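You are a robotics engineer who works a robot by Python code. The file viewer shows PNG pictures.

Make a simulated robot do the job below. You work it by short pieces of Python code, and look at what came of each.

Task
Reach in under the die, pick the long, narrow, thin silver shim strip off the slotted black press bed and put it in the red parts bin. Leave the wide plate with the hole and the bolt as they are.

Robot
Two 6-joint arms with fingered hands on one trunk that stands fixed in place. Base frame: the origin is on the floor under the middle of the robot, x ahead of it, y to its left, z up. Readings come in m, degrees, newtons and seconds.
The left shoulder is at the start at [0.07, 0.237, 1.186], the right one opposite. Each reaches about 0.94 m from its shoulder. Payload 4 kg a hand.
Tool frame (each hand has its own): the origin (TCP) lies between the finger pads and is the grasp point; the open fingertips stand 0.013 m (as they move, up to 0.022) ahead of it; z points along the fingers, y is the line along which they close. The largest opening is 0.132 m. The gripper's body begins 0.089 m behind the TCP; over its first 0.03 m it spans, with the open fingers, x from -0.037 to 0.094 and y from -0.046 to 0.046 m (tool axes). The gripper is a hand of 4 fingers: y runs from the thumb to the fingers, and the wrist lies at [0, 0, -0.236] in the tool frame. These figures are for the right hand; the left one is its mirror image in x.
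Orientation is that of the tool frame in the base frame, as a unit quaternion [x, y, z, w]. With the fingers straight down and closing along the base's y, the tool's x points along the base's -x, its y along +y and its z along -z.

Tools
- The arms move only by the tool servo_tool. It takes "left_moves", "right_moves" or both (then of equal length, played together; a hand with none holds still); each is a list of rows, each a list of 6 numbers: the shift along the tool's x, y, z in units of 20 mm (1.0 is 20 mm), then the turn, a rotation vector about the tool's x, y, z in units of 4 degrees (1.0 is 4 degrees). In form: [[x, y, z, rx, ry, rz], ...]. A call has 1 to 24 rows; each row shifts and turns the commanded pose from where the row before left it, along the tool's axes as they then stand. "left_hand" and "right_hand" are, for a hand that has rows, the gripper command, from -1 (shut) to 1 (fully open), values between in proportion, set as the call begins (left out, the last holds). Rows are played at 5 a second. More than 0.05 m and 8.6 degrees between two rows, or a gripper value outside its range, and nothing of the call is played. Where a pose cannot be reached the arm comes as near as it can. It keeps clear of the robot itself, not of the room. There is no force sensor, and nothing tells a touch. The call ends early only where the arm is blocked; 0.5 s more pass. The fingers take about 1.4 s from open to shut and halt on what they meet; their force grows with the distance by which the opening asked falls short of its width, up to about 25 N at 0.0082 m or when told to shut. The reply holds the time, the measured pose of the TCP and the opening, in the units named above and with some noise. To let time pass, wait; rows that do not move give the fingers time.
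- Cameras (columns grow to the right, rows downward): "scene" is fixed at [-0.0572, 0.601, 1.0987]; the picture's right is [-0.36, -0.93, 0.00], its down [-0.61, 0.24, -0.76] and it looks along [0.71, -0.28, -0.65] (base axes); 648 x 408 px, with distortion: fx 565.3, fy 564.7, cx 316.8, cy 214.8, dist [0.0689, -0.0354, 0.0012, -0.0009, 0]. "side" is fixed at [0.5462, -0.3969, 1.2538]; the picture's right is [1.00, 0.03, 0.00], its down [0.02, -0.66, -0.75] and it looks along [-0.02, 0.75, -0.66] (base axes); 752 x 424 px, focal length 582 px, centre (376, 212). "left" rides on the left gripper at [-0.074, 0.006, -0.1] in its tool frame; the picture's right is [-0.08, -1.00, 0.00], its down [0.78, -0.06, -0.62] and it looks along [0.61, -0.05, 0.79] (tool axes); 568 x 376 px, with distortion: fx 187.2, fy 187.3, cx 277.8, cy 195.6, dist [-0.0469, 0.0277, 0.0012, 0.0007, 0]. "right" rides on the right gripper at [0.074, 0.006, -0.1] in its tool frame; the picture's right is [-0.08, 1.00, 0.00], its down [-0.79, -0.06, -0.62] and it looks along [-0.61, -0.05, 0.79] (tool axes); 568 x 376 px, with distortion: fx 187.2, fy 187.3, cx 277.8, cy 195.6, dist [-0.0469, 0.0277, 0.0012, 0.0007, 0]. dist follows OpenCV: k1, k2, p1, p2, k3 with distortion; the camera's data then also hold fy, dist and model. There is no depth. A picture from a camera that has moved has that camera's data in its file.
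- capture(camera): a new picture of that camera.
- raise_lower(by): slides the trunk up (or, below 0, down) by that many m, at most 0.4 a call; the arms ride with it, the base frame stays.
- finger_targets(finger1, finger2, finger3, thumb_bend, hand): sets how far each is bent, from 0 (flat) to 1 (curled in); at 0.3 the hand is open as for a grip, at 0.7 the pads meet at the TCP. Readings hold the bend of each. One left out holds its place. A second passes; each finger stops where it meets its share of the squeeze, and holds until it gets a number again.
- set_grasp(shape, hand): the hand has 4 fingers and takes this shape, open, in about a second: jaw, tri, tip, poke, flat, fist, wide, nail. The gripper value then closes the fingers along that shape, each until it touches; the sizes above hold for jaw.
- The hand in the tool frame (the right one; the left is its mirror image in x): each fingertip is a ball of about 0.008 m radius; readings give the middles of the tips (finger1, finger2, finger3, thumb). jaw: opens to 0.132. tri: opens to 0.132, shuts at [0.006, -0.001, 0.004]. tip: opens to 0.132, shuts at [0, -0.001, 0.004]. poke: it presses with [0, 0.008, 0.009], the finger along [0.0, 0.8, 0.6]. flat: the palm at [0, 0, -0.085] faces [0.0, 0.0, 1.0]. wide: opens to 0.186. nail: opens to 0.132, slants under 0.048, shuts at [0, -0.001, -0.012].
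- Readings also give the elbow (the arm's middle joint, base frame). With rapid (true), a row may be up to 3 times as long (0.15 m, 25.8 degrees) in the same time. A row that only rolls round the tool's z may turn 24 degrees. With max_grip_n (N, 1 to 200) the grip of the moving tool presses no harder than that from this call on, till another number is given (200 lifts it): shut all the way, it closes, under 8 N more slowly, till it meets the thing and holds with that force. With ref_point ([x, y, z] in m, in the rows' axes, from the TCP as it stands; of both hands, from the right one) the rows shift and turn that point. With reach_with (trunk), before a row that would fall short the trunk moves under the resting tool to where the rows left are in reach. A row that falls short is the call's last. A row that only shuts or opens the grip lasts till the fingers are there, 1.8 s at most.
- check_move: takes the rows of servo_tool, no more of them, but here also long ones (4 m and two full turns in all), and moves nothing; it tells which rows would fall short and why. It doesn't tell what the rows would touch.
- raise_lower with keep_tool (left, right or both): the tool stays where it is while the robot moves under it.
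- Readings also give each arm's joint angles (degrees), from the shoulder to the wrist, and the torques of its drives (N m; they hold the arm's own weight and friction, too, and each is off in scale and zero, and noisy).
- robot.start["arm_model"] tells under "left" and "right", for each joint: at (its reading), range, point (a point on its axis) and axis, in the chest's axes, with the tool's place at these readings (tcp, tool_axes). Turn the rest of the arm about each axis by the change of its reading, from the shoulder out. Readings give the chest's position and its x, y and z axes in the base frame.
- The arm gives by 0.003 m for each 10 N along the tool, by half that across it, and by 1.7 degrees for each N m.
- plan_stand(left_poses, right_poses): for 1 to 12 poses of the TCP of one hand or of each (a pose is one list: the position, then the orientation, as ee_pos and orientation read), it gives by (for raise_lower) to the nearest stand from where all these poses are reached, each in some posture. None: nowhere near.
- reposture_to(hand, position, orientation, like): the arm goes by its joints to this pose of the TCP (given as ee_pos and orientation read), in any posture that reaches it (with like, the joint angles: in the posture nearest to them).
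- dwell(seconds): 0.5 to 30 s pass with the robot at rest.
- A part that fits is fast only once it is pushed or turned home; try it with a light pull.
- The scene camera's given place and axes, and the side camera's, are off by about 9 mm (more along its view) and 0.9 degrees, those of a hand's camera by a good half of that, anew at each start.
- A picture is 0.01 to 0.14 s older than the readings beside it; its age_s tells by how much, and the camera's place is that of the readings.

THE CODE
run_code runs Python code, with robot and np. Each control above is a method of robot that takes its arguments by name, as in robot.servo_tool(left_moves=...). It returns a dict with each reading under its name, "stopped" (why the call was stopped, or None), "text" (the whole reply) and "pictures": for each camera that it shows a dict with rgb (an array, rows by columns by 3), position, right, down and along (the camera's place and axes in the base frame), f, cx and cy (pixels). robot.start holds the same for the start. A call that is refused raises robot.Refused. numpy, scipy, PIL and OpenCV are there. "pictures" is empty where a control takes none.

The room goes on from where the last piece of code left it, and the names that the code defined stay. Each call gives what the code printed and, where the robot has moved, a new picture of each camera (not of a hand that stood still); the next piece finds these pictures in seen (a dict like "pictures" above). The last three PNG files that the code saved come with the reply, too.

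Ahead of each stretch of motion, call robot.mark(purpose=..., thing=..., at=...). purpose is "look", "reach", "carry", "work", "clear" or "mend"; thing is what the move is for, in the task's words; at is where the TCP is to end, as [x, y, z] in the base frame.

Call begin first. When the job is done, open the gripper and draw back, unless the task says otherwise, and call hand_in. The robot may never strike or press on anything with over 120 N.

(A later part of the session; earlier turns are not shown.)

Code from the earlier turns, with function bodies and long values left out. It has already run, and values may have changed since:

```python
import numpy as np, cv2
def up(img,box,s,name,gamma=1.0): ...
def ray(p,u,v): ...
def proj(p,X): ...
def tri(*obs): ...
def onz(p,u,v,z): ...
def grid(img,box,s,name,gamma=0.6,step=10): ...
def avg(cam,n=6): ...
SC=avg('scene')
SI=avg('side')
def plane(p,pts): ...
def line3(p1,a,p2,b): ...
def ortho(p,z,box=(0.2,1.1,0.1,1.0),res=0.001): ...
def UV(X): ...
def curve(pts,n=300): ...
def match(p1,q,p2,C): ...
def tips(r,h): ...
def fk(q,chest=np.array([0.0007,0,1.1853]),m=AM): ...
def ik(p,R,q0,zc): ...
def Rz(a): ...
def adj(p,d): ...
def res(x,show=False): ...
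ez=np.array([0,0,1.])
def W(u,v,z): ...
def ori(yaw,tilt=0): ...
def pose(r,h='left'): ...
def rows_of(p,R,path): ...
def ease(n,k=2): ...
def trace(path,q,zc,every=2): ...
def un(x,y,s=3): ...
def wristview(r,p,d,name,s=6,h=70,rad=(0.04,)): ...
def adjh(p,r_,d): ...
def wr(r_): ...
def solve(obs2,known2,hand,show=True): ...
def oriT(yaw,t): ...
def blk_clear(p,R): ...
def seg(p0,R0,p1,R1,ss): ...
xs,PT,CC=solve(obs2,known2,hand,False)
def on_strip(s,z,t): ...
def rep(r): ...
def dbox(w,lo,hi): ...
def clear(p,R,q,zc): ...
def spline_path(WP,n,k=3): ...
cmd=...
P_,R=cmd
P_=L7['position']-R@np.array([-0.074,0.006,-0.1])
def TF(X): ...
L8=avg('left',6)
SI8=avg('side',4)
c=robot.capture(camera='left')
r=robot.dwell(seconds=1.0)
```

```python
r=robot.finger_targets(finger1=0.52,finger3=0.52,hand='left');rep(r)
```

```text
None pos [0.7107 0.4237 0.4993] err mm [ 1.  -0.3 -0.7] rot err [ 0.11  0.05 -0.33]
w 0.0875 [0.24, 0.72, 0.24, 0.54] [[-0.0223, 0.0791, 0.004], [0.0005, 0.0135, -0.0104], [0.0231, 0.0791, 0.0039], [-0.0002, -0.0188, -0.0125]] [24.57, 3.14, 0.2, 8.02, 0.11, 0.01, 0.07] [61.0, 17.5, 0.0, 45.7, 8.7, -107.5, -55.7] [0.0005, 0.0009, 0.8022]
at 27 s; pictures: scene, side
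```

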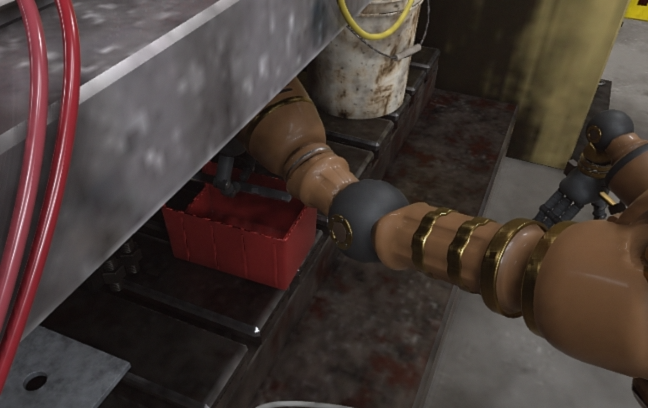

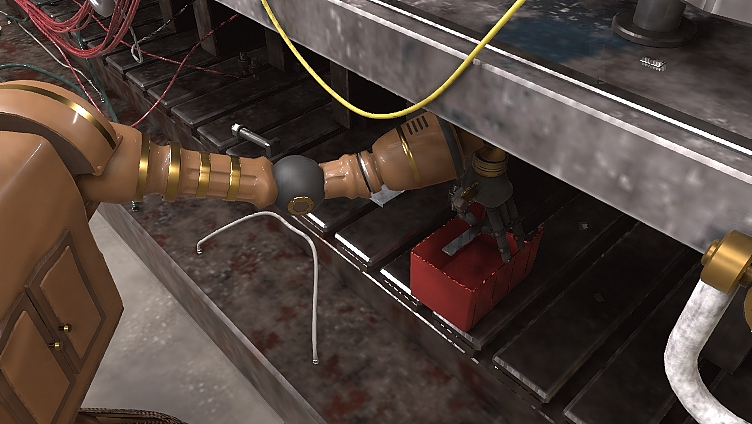

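```python
def shift(a,b,box):
    x0,y0,x1,y1=box;f=lambda p:np.ascontiguousarray(p['rgb'][y0:y1,x0:x1].astype(np.float32)[...,0])
    return np.round(cv2.phaseCorrelate(f(a),f(b))[0],2)
SI9=avg('side',4);print('bin shift px',shift(SI,SI9,(400,275,490,340)))
pc=P_+R@np.array([-0.003,0.005,0.001]);Rc=cmd[1]
path=[(pc,Rc)]
r=robot.servo_tool(left_moves=rows_of(*cmd,path),max_grip_n=12);cmd=path[-1];rep(r)
r=robot.finger_targets(finger1=0.52,finger3=0.52,hand='left');rep(r)
L9=avg('left',6);r9=r;SI9=avg('side',4)
grid(L9['rgb'],(0,0,568,376),3,'a.png',0.55,20)
grid(SI9['rgb'],(380,100,580,340),5,'c.png',0.55,20)
```

```text
bin shift px [ 0.   -0.15]
None pos [0.7131 0.4168 0.4999] err mm [ 0.  -0.3  0.3] rot err [ 0.11  0.05 -0.33]
w 0.0804 [0.31, 0.72, 0.3, 0.54] [[-0.0229, 0.0711, 0.008], [0.0005, 0.0135, -0.0104], [0.023, 0.0723, 0.0074], [-0.0002, -0.0188, -0.0125]] [24.45, 3.34, 0.07, 8.03, 0.07, 0.03, 0.06] [61.4, 16.8, 0.0, 45.0, 8.2, -107.2, -55.4] [0.0005, 0.0009, 0.8022]
None pos [0.7131 0.4169 0.4999] err mm [ 0.  -0.2  0.3] rot err [ 0.11  0.05 -0.33]
w 0.0776 [0.33, 0.72, 0.33, 0.54] [[-0.0228, 0.068, 0.0083], [0.0005, 0.0135, -0.0104], [0.023, 0.0688, 0.0079], [-0.0002, -0.0188, -0.0125]] [24.71, 3.12, 0.26, 8.13, 0.05, 0.03, 0.09] [61.4, 16.8, 0.0, 45.0, 8.2, -107.2, -55.4] [0.0005, 0.0009, 0.8022]
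at 29 s; pictures: scene, left, side, a.png, c.png
```

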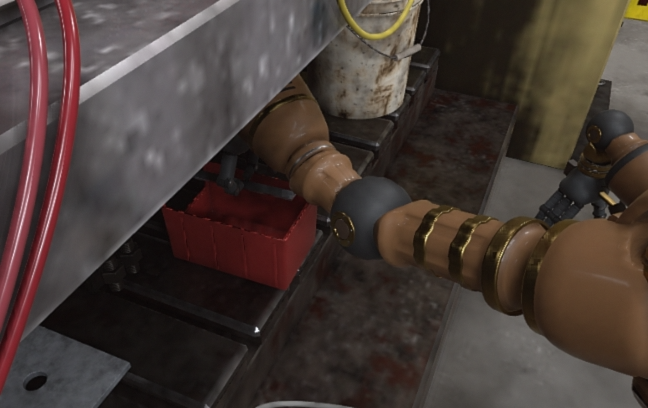

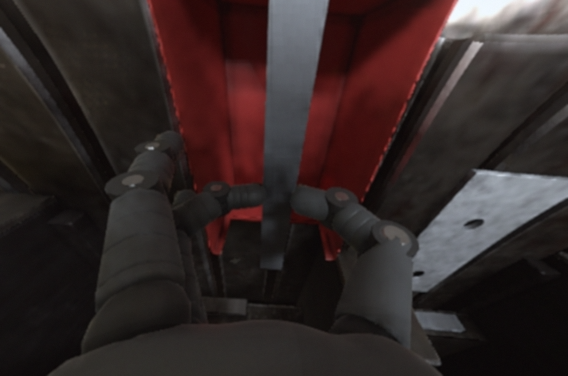

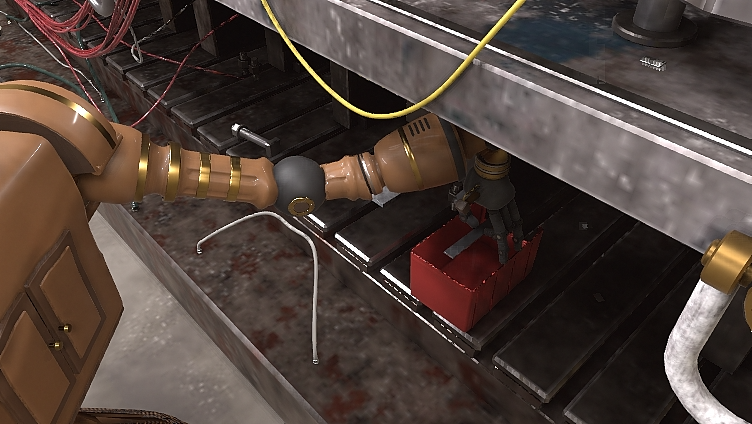

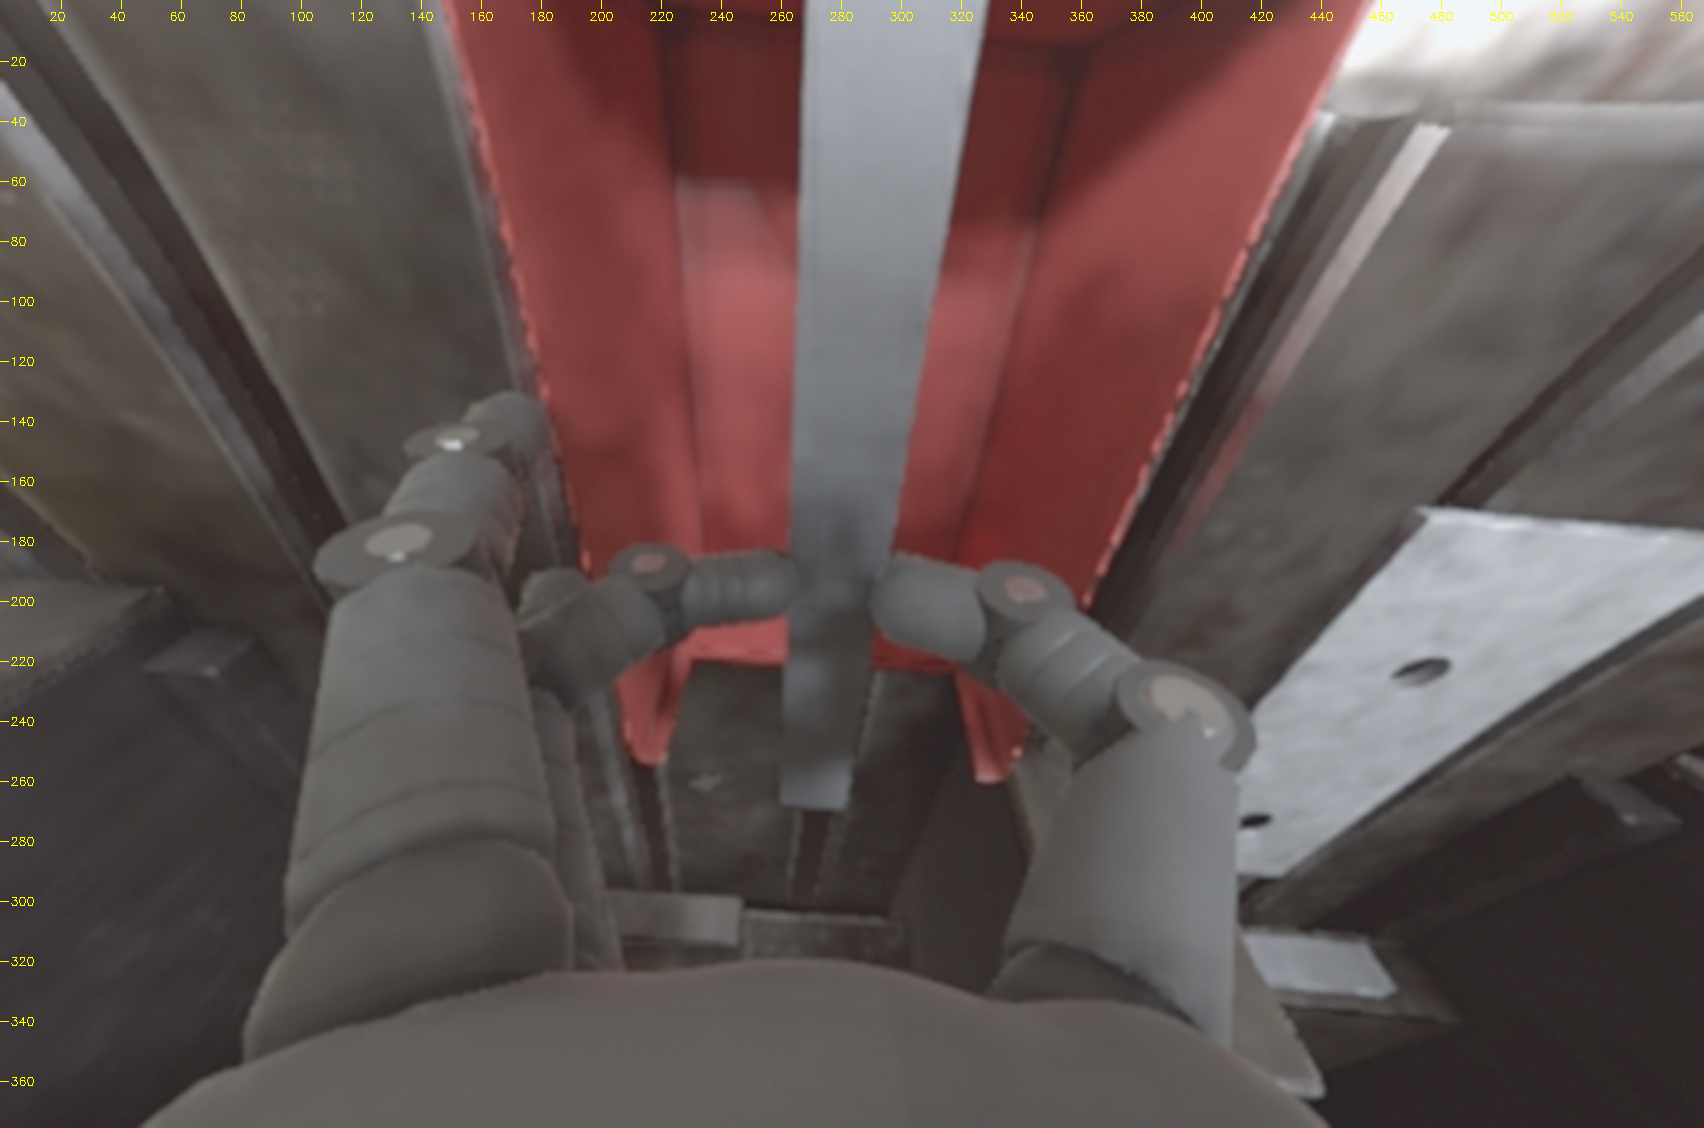

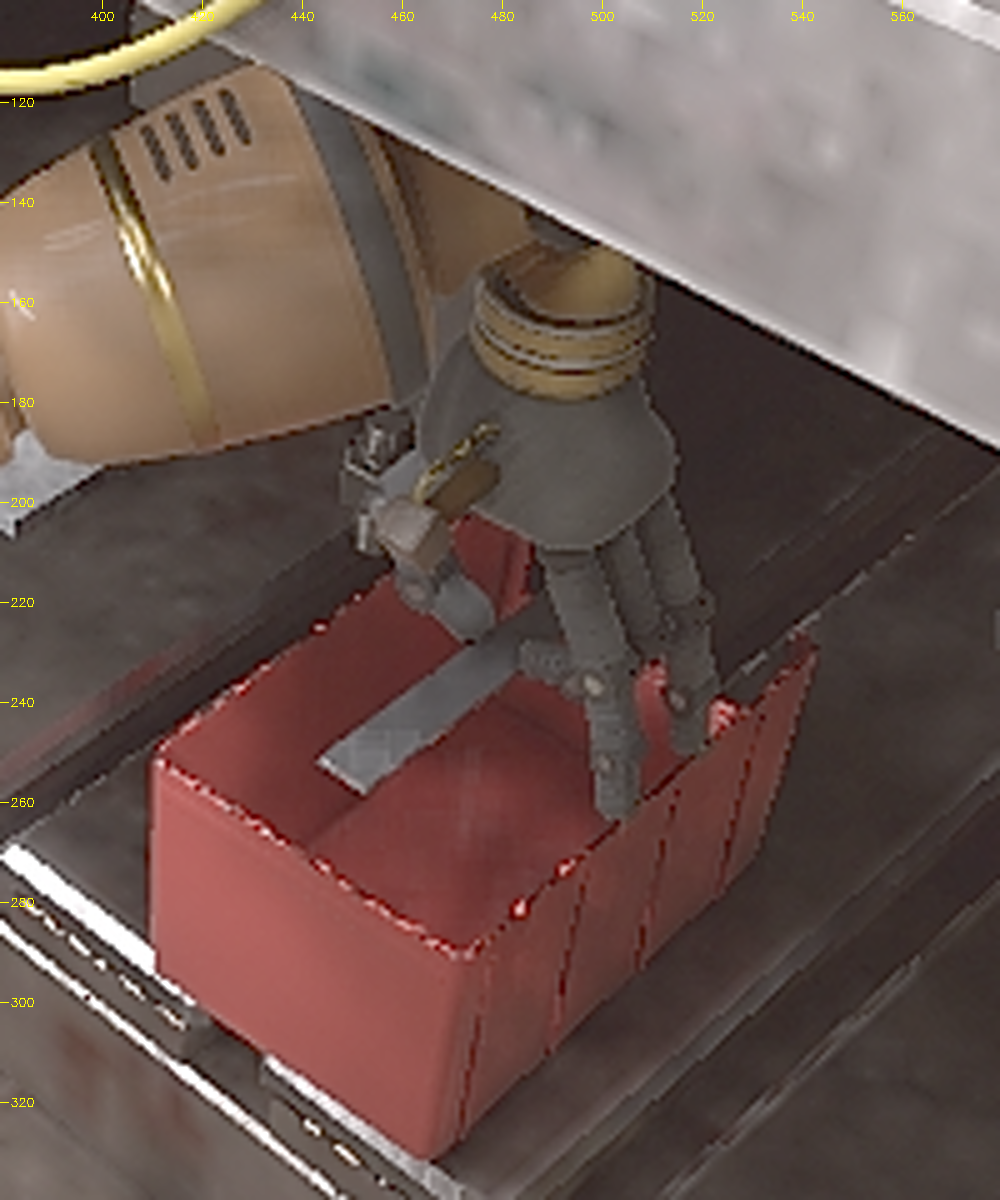

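```python
path=[(cmd[0]-0.001*ez,cmd[1]),(cmd[0]-0.002*ez,cmd[1])]
r=robot.servo_tool(left_moves=rows_of(*cmd,path),max_grip_n=25);cmd=path[-1];rep(r)
L10=avg('left',6);r10=r
grid(L10['rgb'],(0,0,568,376),3,'a.png',0.55,20)
```

```text
None pos [0.7131 0.4163 0.4981] err mm [ 0.  -0.8  0.5] rot err [ 0.06  0.15 -0.33]
w 0.0664 [0.39, 0.75, 0.4, 0.51] [[-0.0231, 0.0588, 0.0097], [0.0004, 0.0091, -0.0132], [0.0228, 0.057, 0.0089], [-0.0004, -0.0167, -0.0138]] [23.43, 2.67, 0.21, 7.85, 0.11, 0.05, 0.09] [61.2, 16.7, 0.0, 44.9, 8.2, -106.9, -55.3] [0.0004, 0.0008, 0.8022]
at 30 s; pictures: scene, left, side, a.png
```

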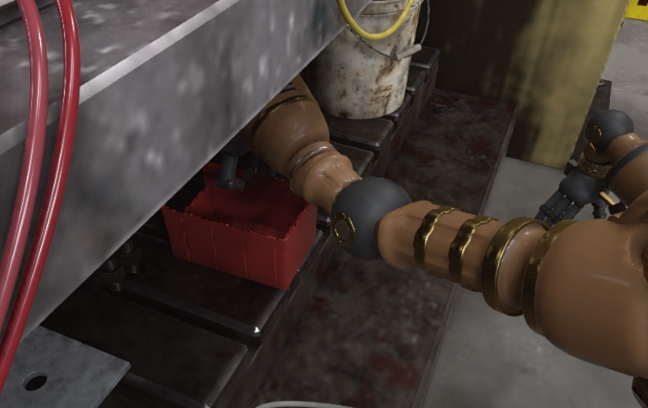

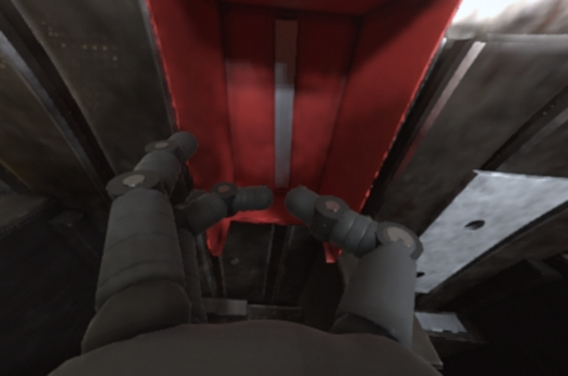

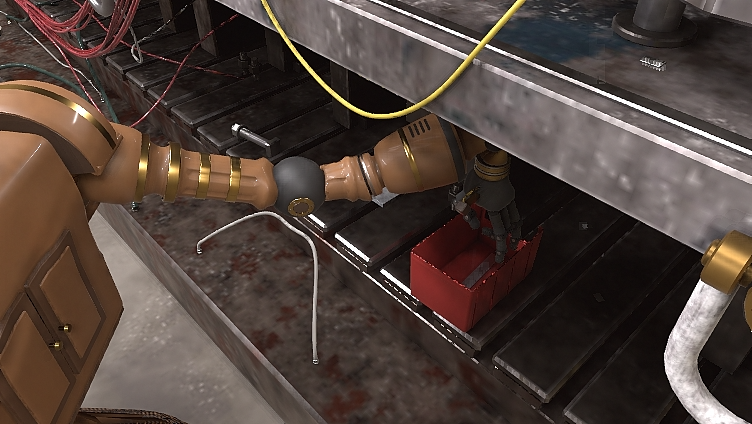

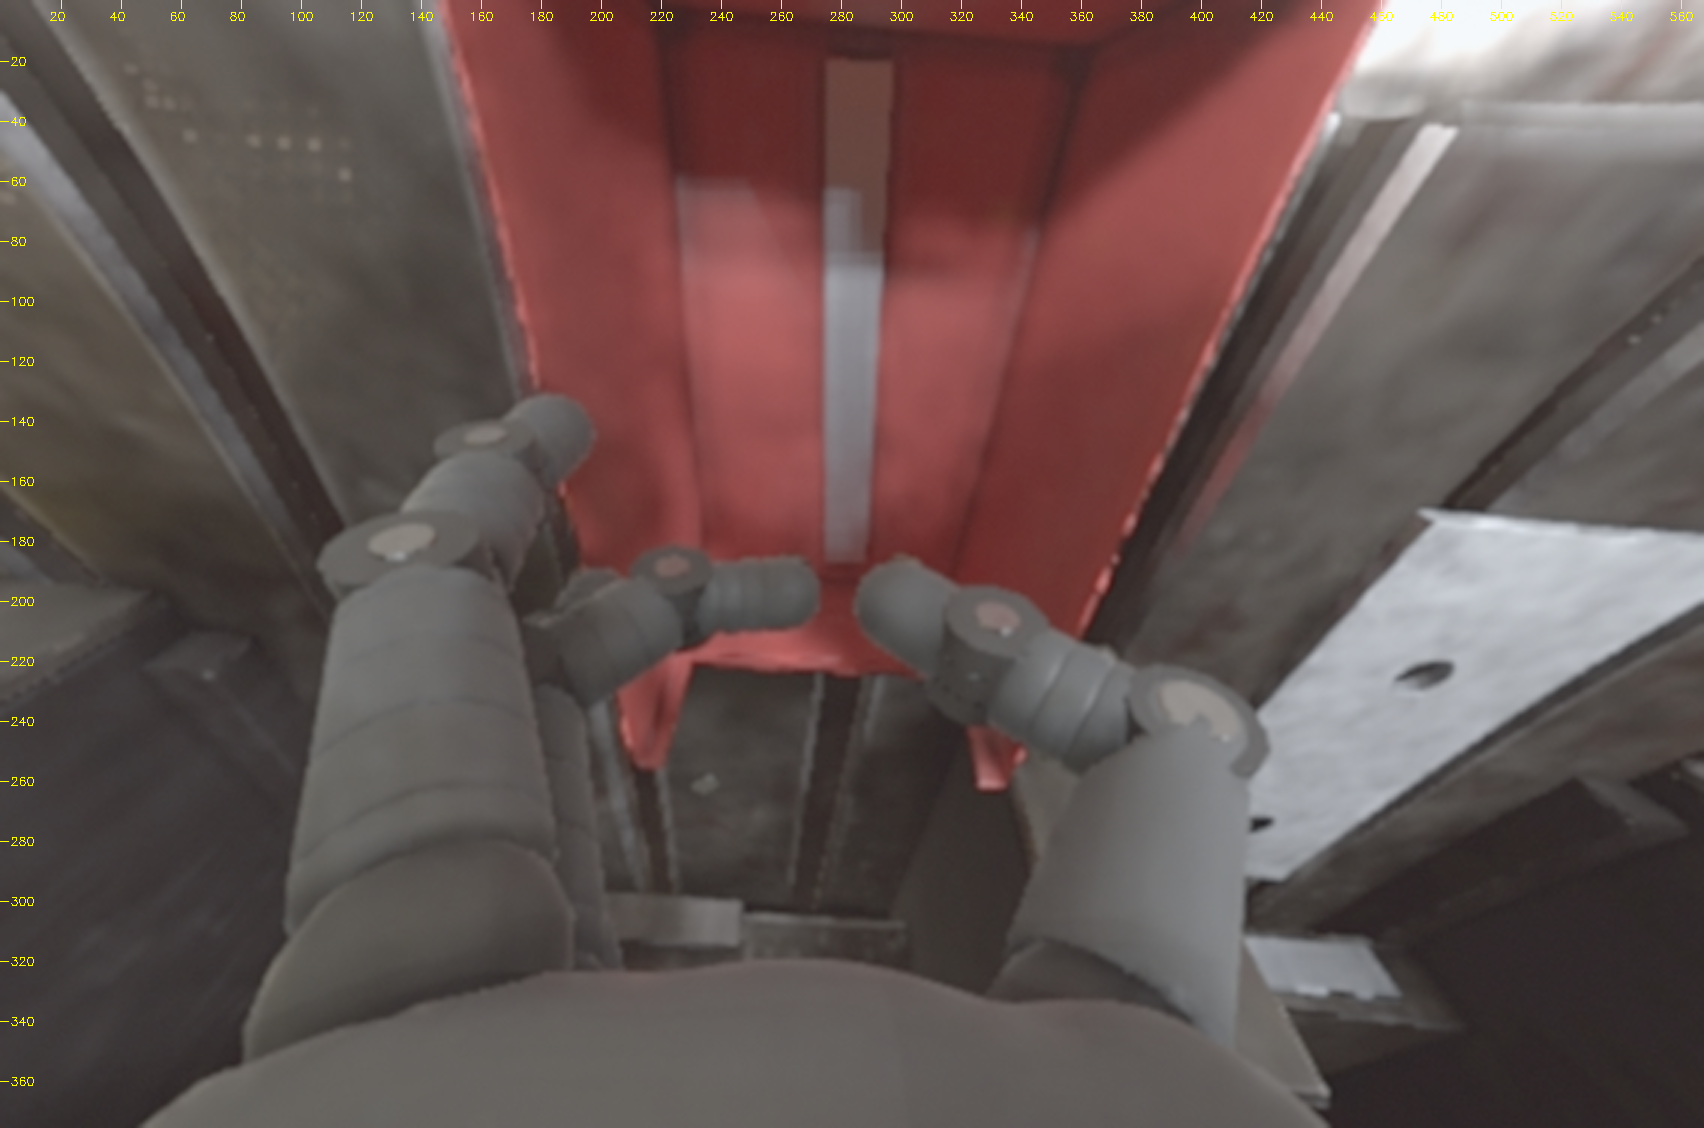

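```python
C10=adjh(L10,r10,xs[12:18]);SI10=avg('side',4)
cn=[onz(C10,*q,0.355) for q in [(275,19),(297,20),(288.5,187),(274.5,186.5)]]
print([TF(x).tolist() for x in cn],'len',np.linalg.norm(cn[0]-cn[3]),'widths',np.linalg.norm(cn[0]-cn[1]),np.linalg.norm(cn[2]-cn[3]))
print('bin shift',shift(SI,SI10,(400,275,490,340)),'bolt',shift(SI,SI10,(228,118,285,150)))
grid(SI10['rgb'],(380,160,580,340),5,'c.png',0.55,20)
u0=UV(cmd[0])
WP=[(*u0,-133.3,0),(0.785,-0.192,0.512,-133.3,9),(0.72,-0.17,0.522,-133.3,24),(0.58,-0.11,0.515,-133.3,38)]
path=spline_path(WP,11,2)
q=r['left_joint angles']
for p,Rr in path:
    q,e=ik(p,Rr,q,0.802);print(UV(p).round(3),np.round(q),round(e,4),clear(p,Rr,q,0.802),UV(fk(q,np.array([0,0,.802]))[2][3]).round(2))
rows=rows_of(*cmd,path);print(robot.check_move(left_moves=rows)['text'])
```

```text
[[-0.1018, 0.0165, 0.1456], [-0.103, -0.0051, 0.1456], [0.098, -0.0217, 0.1456], [0.099, 0.0011, 0.1456]] len 0.20141970568019946 widths 0.021571349228627756 0.022780636012021762
bin shift [-0.03 -0.16] bolt [0.   0.07]
[ 0.796 -0.194  0.504] [  57.   16.    0.   55.    7. -109.  -54.] 0.0 [0.071, 0.02, 0.147, 0.052] [ 0.5  -0.02  0.64]
[ 0.781 -0.191  0.513] [  50.   16.    0.   68.    4. -111.  -53.] 0.0 [0.084, 0.018, 0.145, 0.047] [ 0.49 -0.01  0.61]
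[ 0.757 -0.183  0.519] [  43.   14.    0.   83.   -0. -113.  -52.] 0.0 [0.098, 0.02, 0.14, 0.048] [0.46 0.   0.57]
[ 0.73  -0.174  0.522] [  37.   13.    0.   94.   -5. -114.  -52.] 0.0 [0.113, 0.026, 0.139, 0.052] [0.44 0.02 0.54]
[ 0.705 -0.164  0.522] [  32.   11.    0.  102.   -9. -115.  -53.] 0.0 [0.103, 0.028, 0.142, 0.058] [0.41 0.02 0.52]
[ 0.68  -0.154  0.522] [  27.    8.    0.  110.  -14. -115.  -54.] 0.0 [0.101, 0.034, 0.149, 0.065] [0.39 0.03 0.5 ]
[ 0.654 -0.144  0.521] [  22.    5.    0.  117.  -20. -114.  -56.] 0.0 [0.108, 0.05, 0.156, 0.073] [0.35 0.03 0.48]
[ 0.63  -0.133  0.52 ] [  18.    1.    0.  123.  -26. -112.  -59.] 0.0 [0.122, 0.06, 0.164, 0.085] [0.32 0.03 0.47]
[ 0.605 -0.122  0.518] [  13.   -3.    0.  128.  -31. -110.  -62.] 0.0 [0.141, 0.074, 0.172, 0.103] [0.28 0.03 0.46]
[ 0.588 -0.114  0.516] [  10.   -6.    0.  131.  -34. -109.  -64.] 0.0 [0.155, 0.086, 0.179, 0.116] [0.26 0.03 0.46]
[ 0.58  -0.11   0.515] [   9.   -7.    0.  133.  -35. -108.  -65.] 0.0 [0.163, 0.092, 0.183, 0.122] [0.24 0.03 0.46]
every row is in reach
left fingertips at the last pose, as now bent (base frame): [[0.529, 0.273, 0.495], [0.495, 0.311, 0.526], [0.552, 0.301, 0.523], [0.477, 0.327, 0.527]]
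at 30 s; pictures: scene, side, c.png
```

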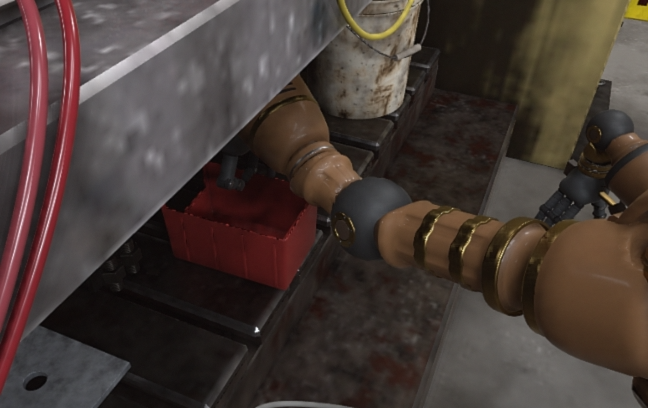

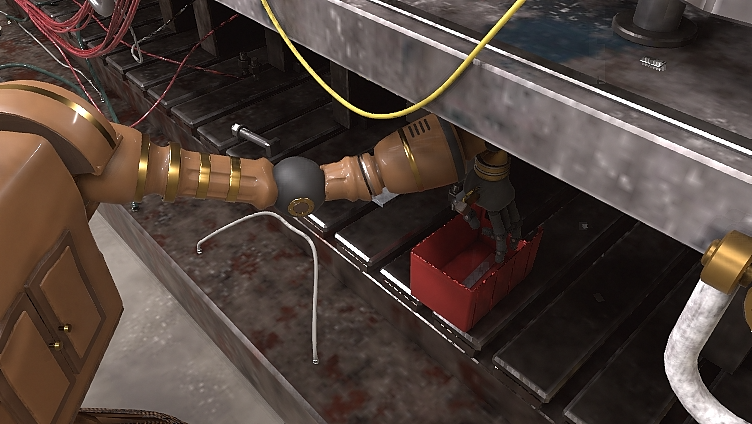

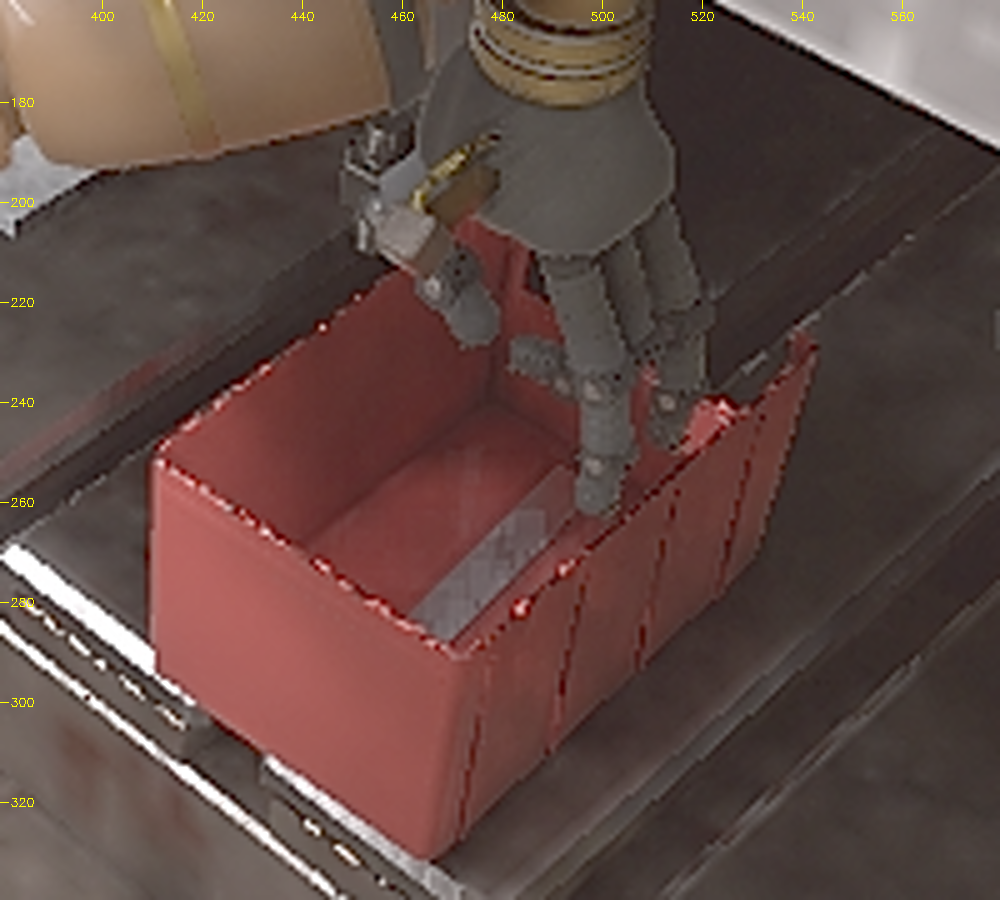

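```python
WP=[(*u0,-133.3,0),(0.785,-0.19,0.513,-133.3,10),(0.72,-0.14,0.523,-133.3,26),(0.585,-0.03,0.515,-133.3,38)]
path=spline_path(WP,12,2)
q=r['left_joint angles'];ok=True
for p,Rr in path:
    q,e=ik(p,Rr,q,0.802);cl=clear(p,Rr,q,0.802);ok&=(e<1e-3 and min(cl)>0.012);print(UV(p).round(3),np.round(q),cl,UV(fk(q,np.array([0,0,.802]))[2][3]).round(2))
rows=rows_of(*cmd,path);c=robot.check_move(left_moves=rows);print(c['text'],ok)
if ok and 'every row is in reach' in c['text']:
    robot.mark(purpose='clear',thing='shim strip',at=[float(x) for x in path[-1][0]])
    r=robot.servo_tool(left_moves=rows,left_hand=1);cmd=path[-1];rep(r)
    SIf=avg('side',4);SCf=avg('scene',4)
    print('bin',shift(SI,SIf,(440,275,540,340)),'plate',shift(SI,SIf,(375,130,460,180)),'plate scene',shift(SC,SCf,(0,330,135,408)),'bolt',shift(SI,SIf,(228,118,285,150)))
    grid(SIf['rgb'],(220,100,580,340),4,'c.png',0.55,20)
```

```text
[ 0.796 -0.194  0.505] [  56.   16.    0.   56.    7. -109.  -54.] [0.072, 0.02, 0.147, 0.052] [ 0.5  -0.02  0.64]
[ 0.782 -0.189  0.514] [  50.   16.    0.   70.    4. -111.  -53.] [0.083, 0.017, 0.144, 0.047] [ 0.49 -0.    0.6 ]
[ 0.76  -0.174  0.519] [  42.   15.    0.   84.    1. -113.  -52.] [0.089, 0.019, 0.139, 0.048] [0.46 0.01 0.57]
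[ 0.738 -0.155  0.522] [  35.   16.    0.   95.   -2. -114.  -52.] [0.094, 0.021, 0.137, 0.053] [0.44 0.03 0.54]
[ 0.716 -0.136  0.523] [  30.   16.    0.  104.   -3. -115.  -51.] [0.083, 0.027, 0.138, 0.058] [0.43 0.06 0.52]
[ 0.694 -0.119  0.523] [  25.   17.    0.  112.   -5. -115.  -50.] [0.076, 0.029, 0.142, 0.064] [0.41 0.08 0.5 ]
[ 0.672 -0.102  0.523] [  20.   17.    0.  119.   -6. -115.  -50.] [0.081, 0.038, 0.149, 0.07] [0.39 0.1  0.49]
[ 0.65  -0.084  0.522] [  15.   18.    0.  125.   -8. -115.  -49.] [0.096, 0.053, 0.157, 0.077] [0.37 0.12 0.48]
[ 0.628 -0.066  0.521] [  10.   19.    0.  131.   -9. -115.  -48.] [0.114, 0.061, 0.164, 0.089] [0.36 0.14 0.47]
[ 0.607 -0.048  0.518] [   5.   20.    0.  136.   -9. -115.  -46.] [0.135, 0.073, 0.171, 0.104] [0.34 0.17 0.47]
[ 0.592 -0.036  0.516] [   2.   21.    0.  140.   -8. -115.  -44.] [0.149, 0.083, 0.177, 0.114] [0.33 0.19 0.47]
[ 0.585 -0.03   0.515] [  -0.   22.    0.  141.   -8. -115.  -43.] [0.156, 0.088, 0.18, 0.119] [0.33 0.2  0.47]
left hand would fall short: row 8, 10 (row 8: joint 5 at its end (1 is at the shoulder); short by 0.029 m and 2.0 degrees; the last pose is in reach with the trunk moved by 0.05 m; with reach_with the robot looks for a place from which the rows are in reach)
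left fingertips at the last pose, as now bent (base frame): [[0.477, 0.334, 0.494], [0.443, 0.371, 0.526], [0.5, 0.362, 0.523], [0.425, 0.388, 0.527]] False
at 30 s; pictures: scene, side
```

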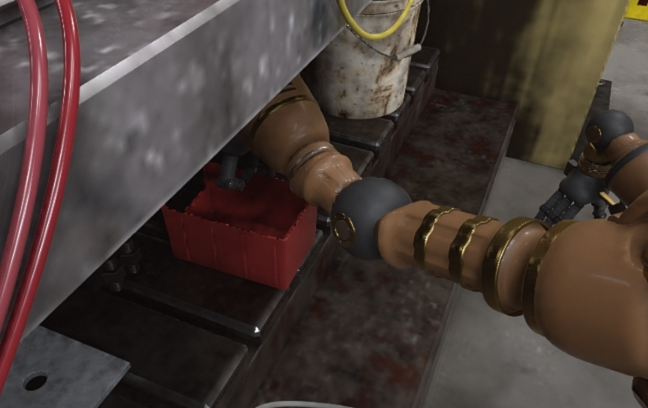

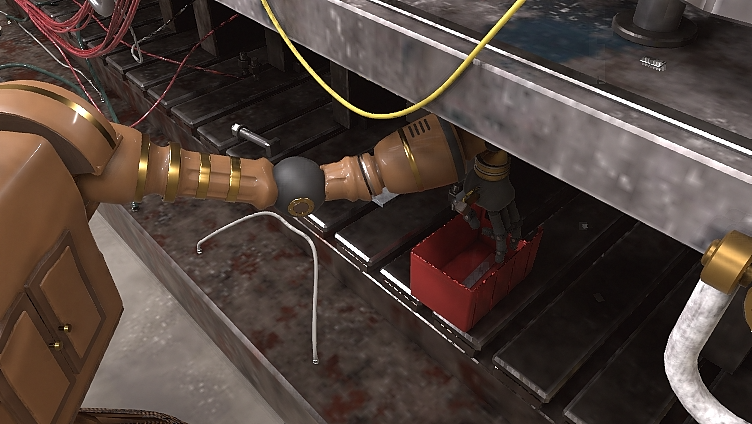

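```python
WP=[(*u0,-133.3,0),(0.785,-0.19,0.514,-133.3,11),(0.72,-0.145,0.523,-133.3,29),(0.66,-0.09,0.515,-133.3,36),(0.59,-0.02,0.485,-133.3,39)]
path=spline_path(WP,12,2)
q=r['left_joint angles'];ok=True
for p,Rr in path:
    q,e=ik(p,Rr,q,0.802);cl=clear(p,Rr,q,0.802);ok&=(e<1e-3 and min(cl)>0.012);print(UV(p).round(3),np.round(q),cl,UV(fk(q,np.array([0,0,.802]))[2][3]).round(2))
rows=rows_of(*cmd,path);c=robot.check_move(left_moves=rows);print(c['text'],ok)
if ok and 'every row is in reach' in c['text']:
    robot.mark(purpose='clear',thing='shim strip',at=[float(x) for x in path[-1][0]])
    r=robot.servo_tool(left_moves=rows,left_hand=1);cmd=path[-1];rep(r)
    SIf=avg('side',4);SCf=avg('scene',4)
    print('bin',shift(SI,SIf,(440,275,540,340)),'plate',shift(SI,SIf,(375,130,460,180)),'plate scene',shift(SC,SCf,(0,330,135,408)),'bolt',shift(SI,SIf,(228,118,285,150)))
    grid(SIf['rgb'],(220,100,580,340),4,'c.png',0.55,20)
```

```text
[ 0.796 -0.194  0.506] [  56.   16.    0.   56.    7. -109.  -54.] [0.073, 0.019, 0.146, 0.051] [ 0.5  -0.02  0.64]
[ 0.782 -0.189  0.515] [  49.   16.    0.   71.    3. -111.  -53.] [0.084, 0.016, 0.143, 0.047] [ 0.48 -0.    0.6 ]
[ 0.758 -0.175  0.52 ] [  41.   15.    0.   86.   -2. -112.  -52.] [0.094, 0.017, 0.136, 0.051] [0.46 0.01 0.56]
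[ 0.734 -0.156  0.523] [  34.   14.    0.   98.   -5. -112.  -52.] [0.096, 0.02, 0.133, 0.058] [0.43 0.03 0.53]
[ 0.711 -0.138  0.523] [  28.   14.    0.  107.   -8. -112.  -52.] [0.08, 0.026, 0.133, 0.066] [0.41 0.05 0.51]
[ 0.69  -0.118  0.521] [  22.   15.    0.  114.   -9. -112.  -52.] [0.077, 0.027, 0.136, 0.074] [0.39 0.08 0.49]
[ 0.669 -0.098  0.517] [  17.   16.    0.  121.  -10. -112.  -51.] [0.086, 0.035, 0.141, 0.083] [0.38 0.1  0.48]
[ 0.648 -0.079  0.512] [  12.   17.    0.  126.  -10. -112.  -49.] [0.103, 0.045, 0.148, 0.093] [0.36 0.13 0.47]
[ 0.628 -0.059  0.505] [   7.   19.    0.  131.   -9. -112.  -46.] [0.123, 0.049, 0.149, 0.108] [0.35 0.16 0.47]
[ 0.609 -0.04   0.496] [   1.   22.    0.  136.   -8. -111.  -43.] [0.144, 0.058, 0.15, 0.127] [0.33 0.19 0.47]
[ 0.596 -0.027  0.489] [  -3.   24.    0.  138.   -7. -110.  -40.] [0.159, 0.066, 0.152, 0.14] [0.32 0.22 0.47]
[ 0.59  -0.02   0.485] [  -5.   25.    0.  139.   -6. -109.  -39.] [0.166, 0.071, 0.153, 0.146] [0.32 0.23 0.48]
every row is in reach
left fingertips at the last pose, as now bent (base frame): [[0.474, 0.345, 0.464], [0.44, 0.382, 0.496], [0.497, 0.372, 0.493], [0.421, 0.398, 0.497]] True
None pos [0.4385 0.3943 0.4862] err mm [ 0.2 -1.2  1.2] rot err [ 0.1  -0.13  0.13]
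w 0.1309 [0.08, 0.3, 0.0, 0.31] [[-0.0232, 0.0952, -0.0058], [0.0, 0.0732, 0.0062], [0.0235, 0.1028, -0.0121], [0.0005, -0.0754, 0.0032]] [7.1, 5.99, 0.11, 5.79, -0.33, 0.35, 0.12] [-4.7, 24.3, 0.0, 139.5, -6.8, -109.7, -39.5] [0.0003, 0.0008, 0.8022]
bin [ 0.11 -0.14] plate [-0.06 -0.03] plate scene [0.48 0.05] bolt [-0.    0.05]
at 33 s; pictures: scene, left, side, c.png
```

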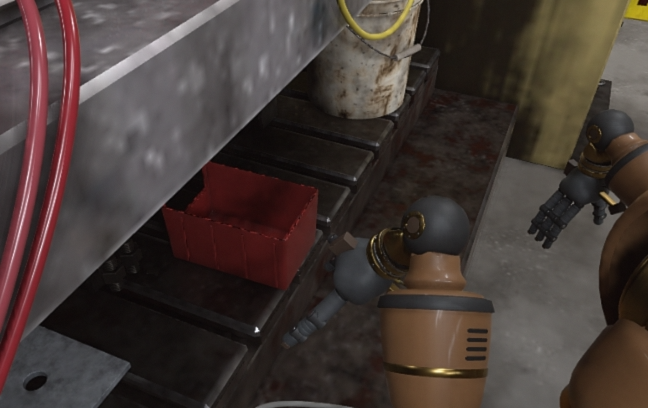

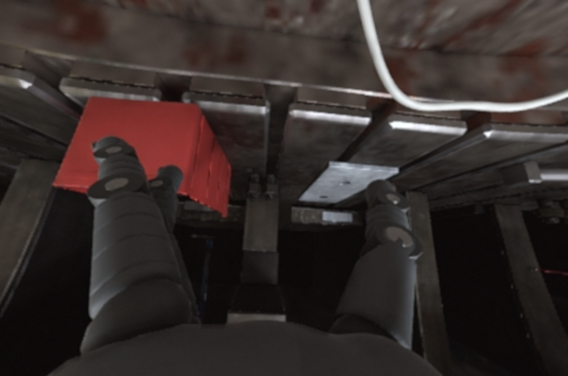

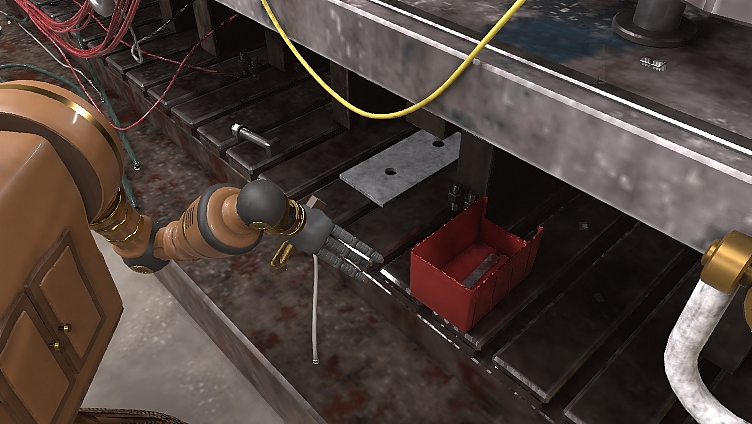

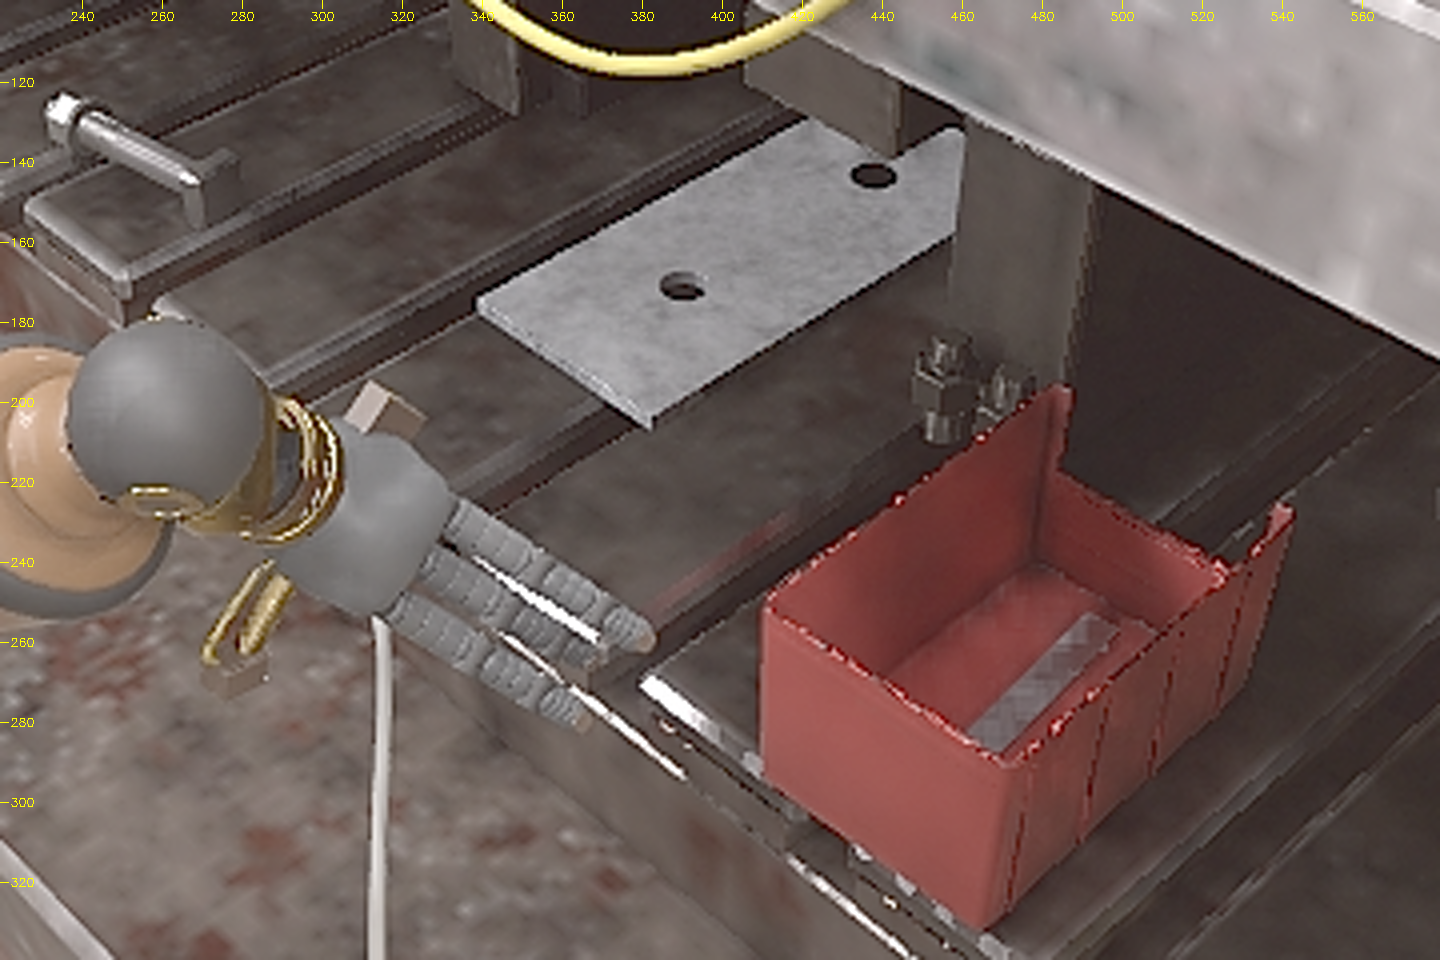

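Request:
hand_in()

```text
Handed in.
```

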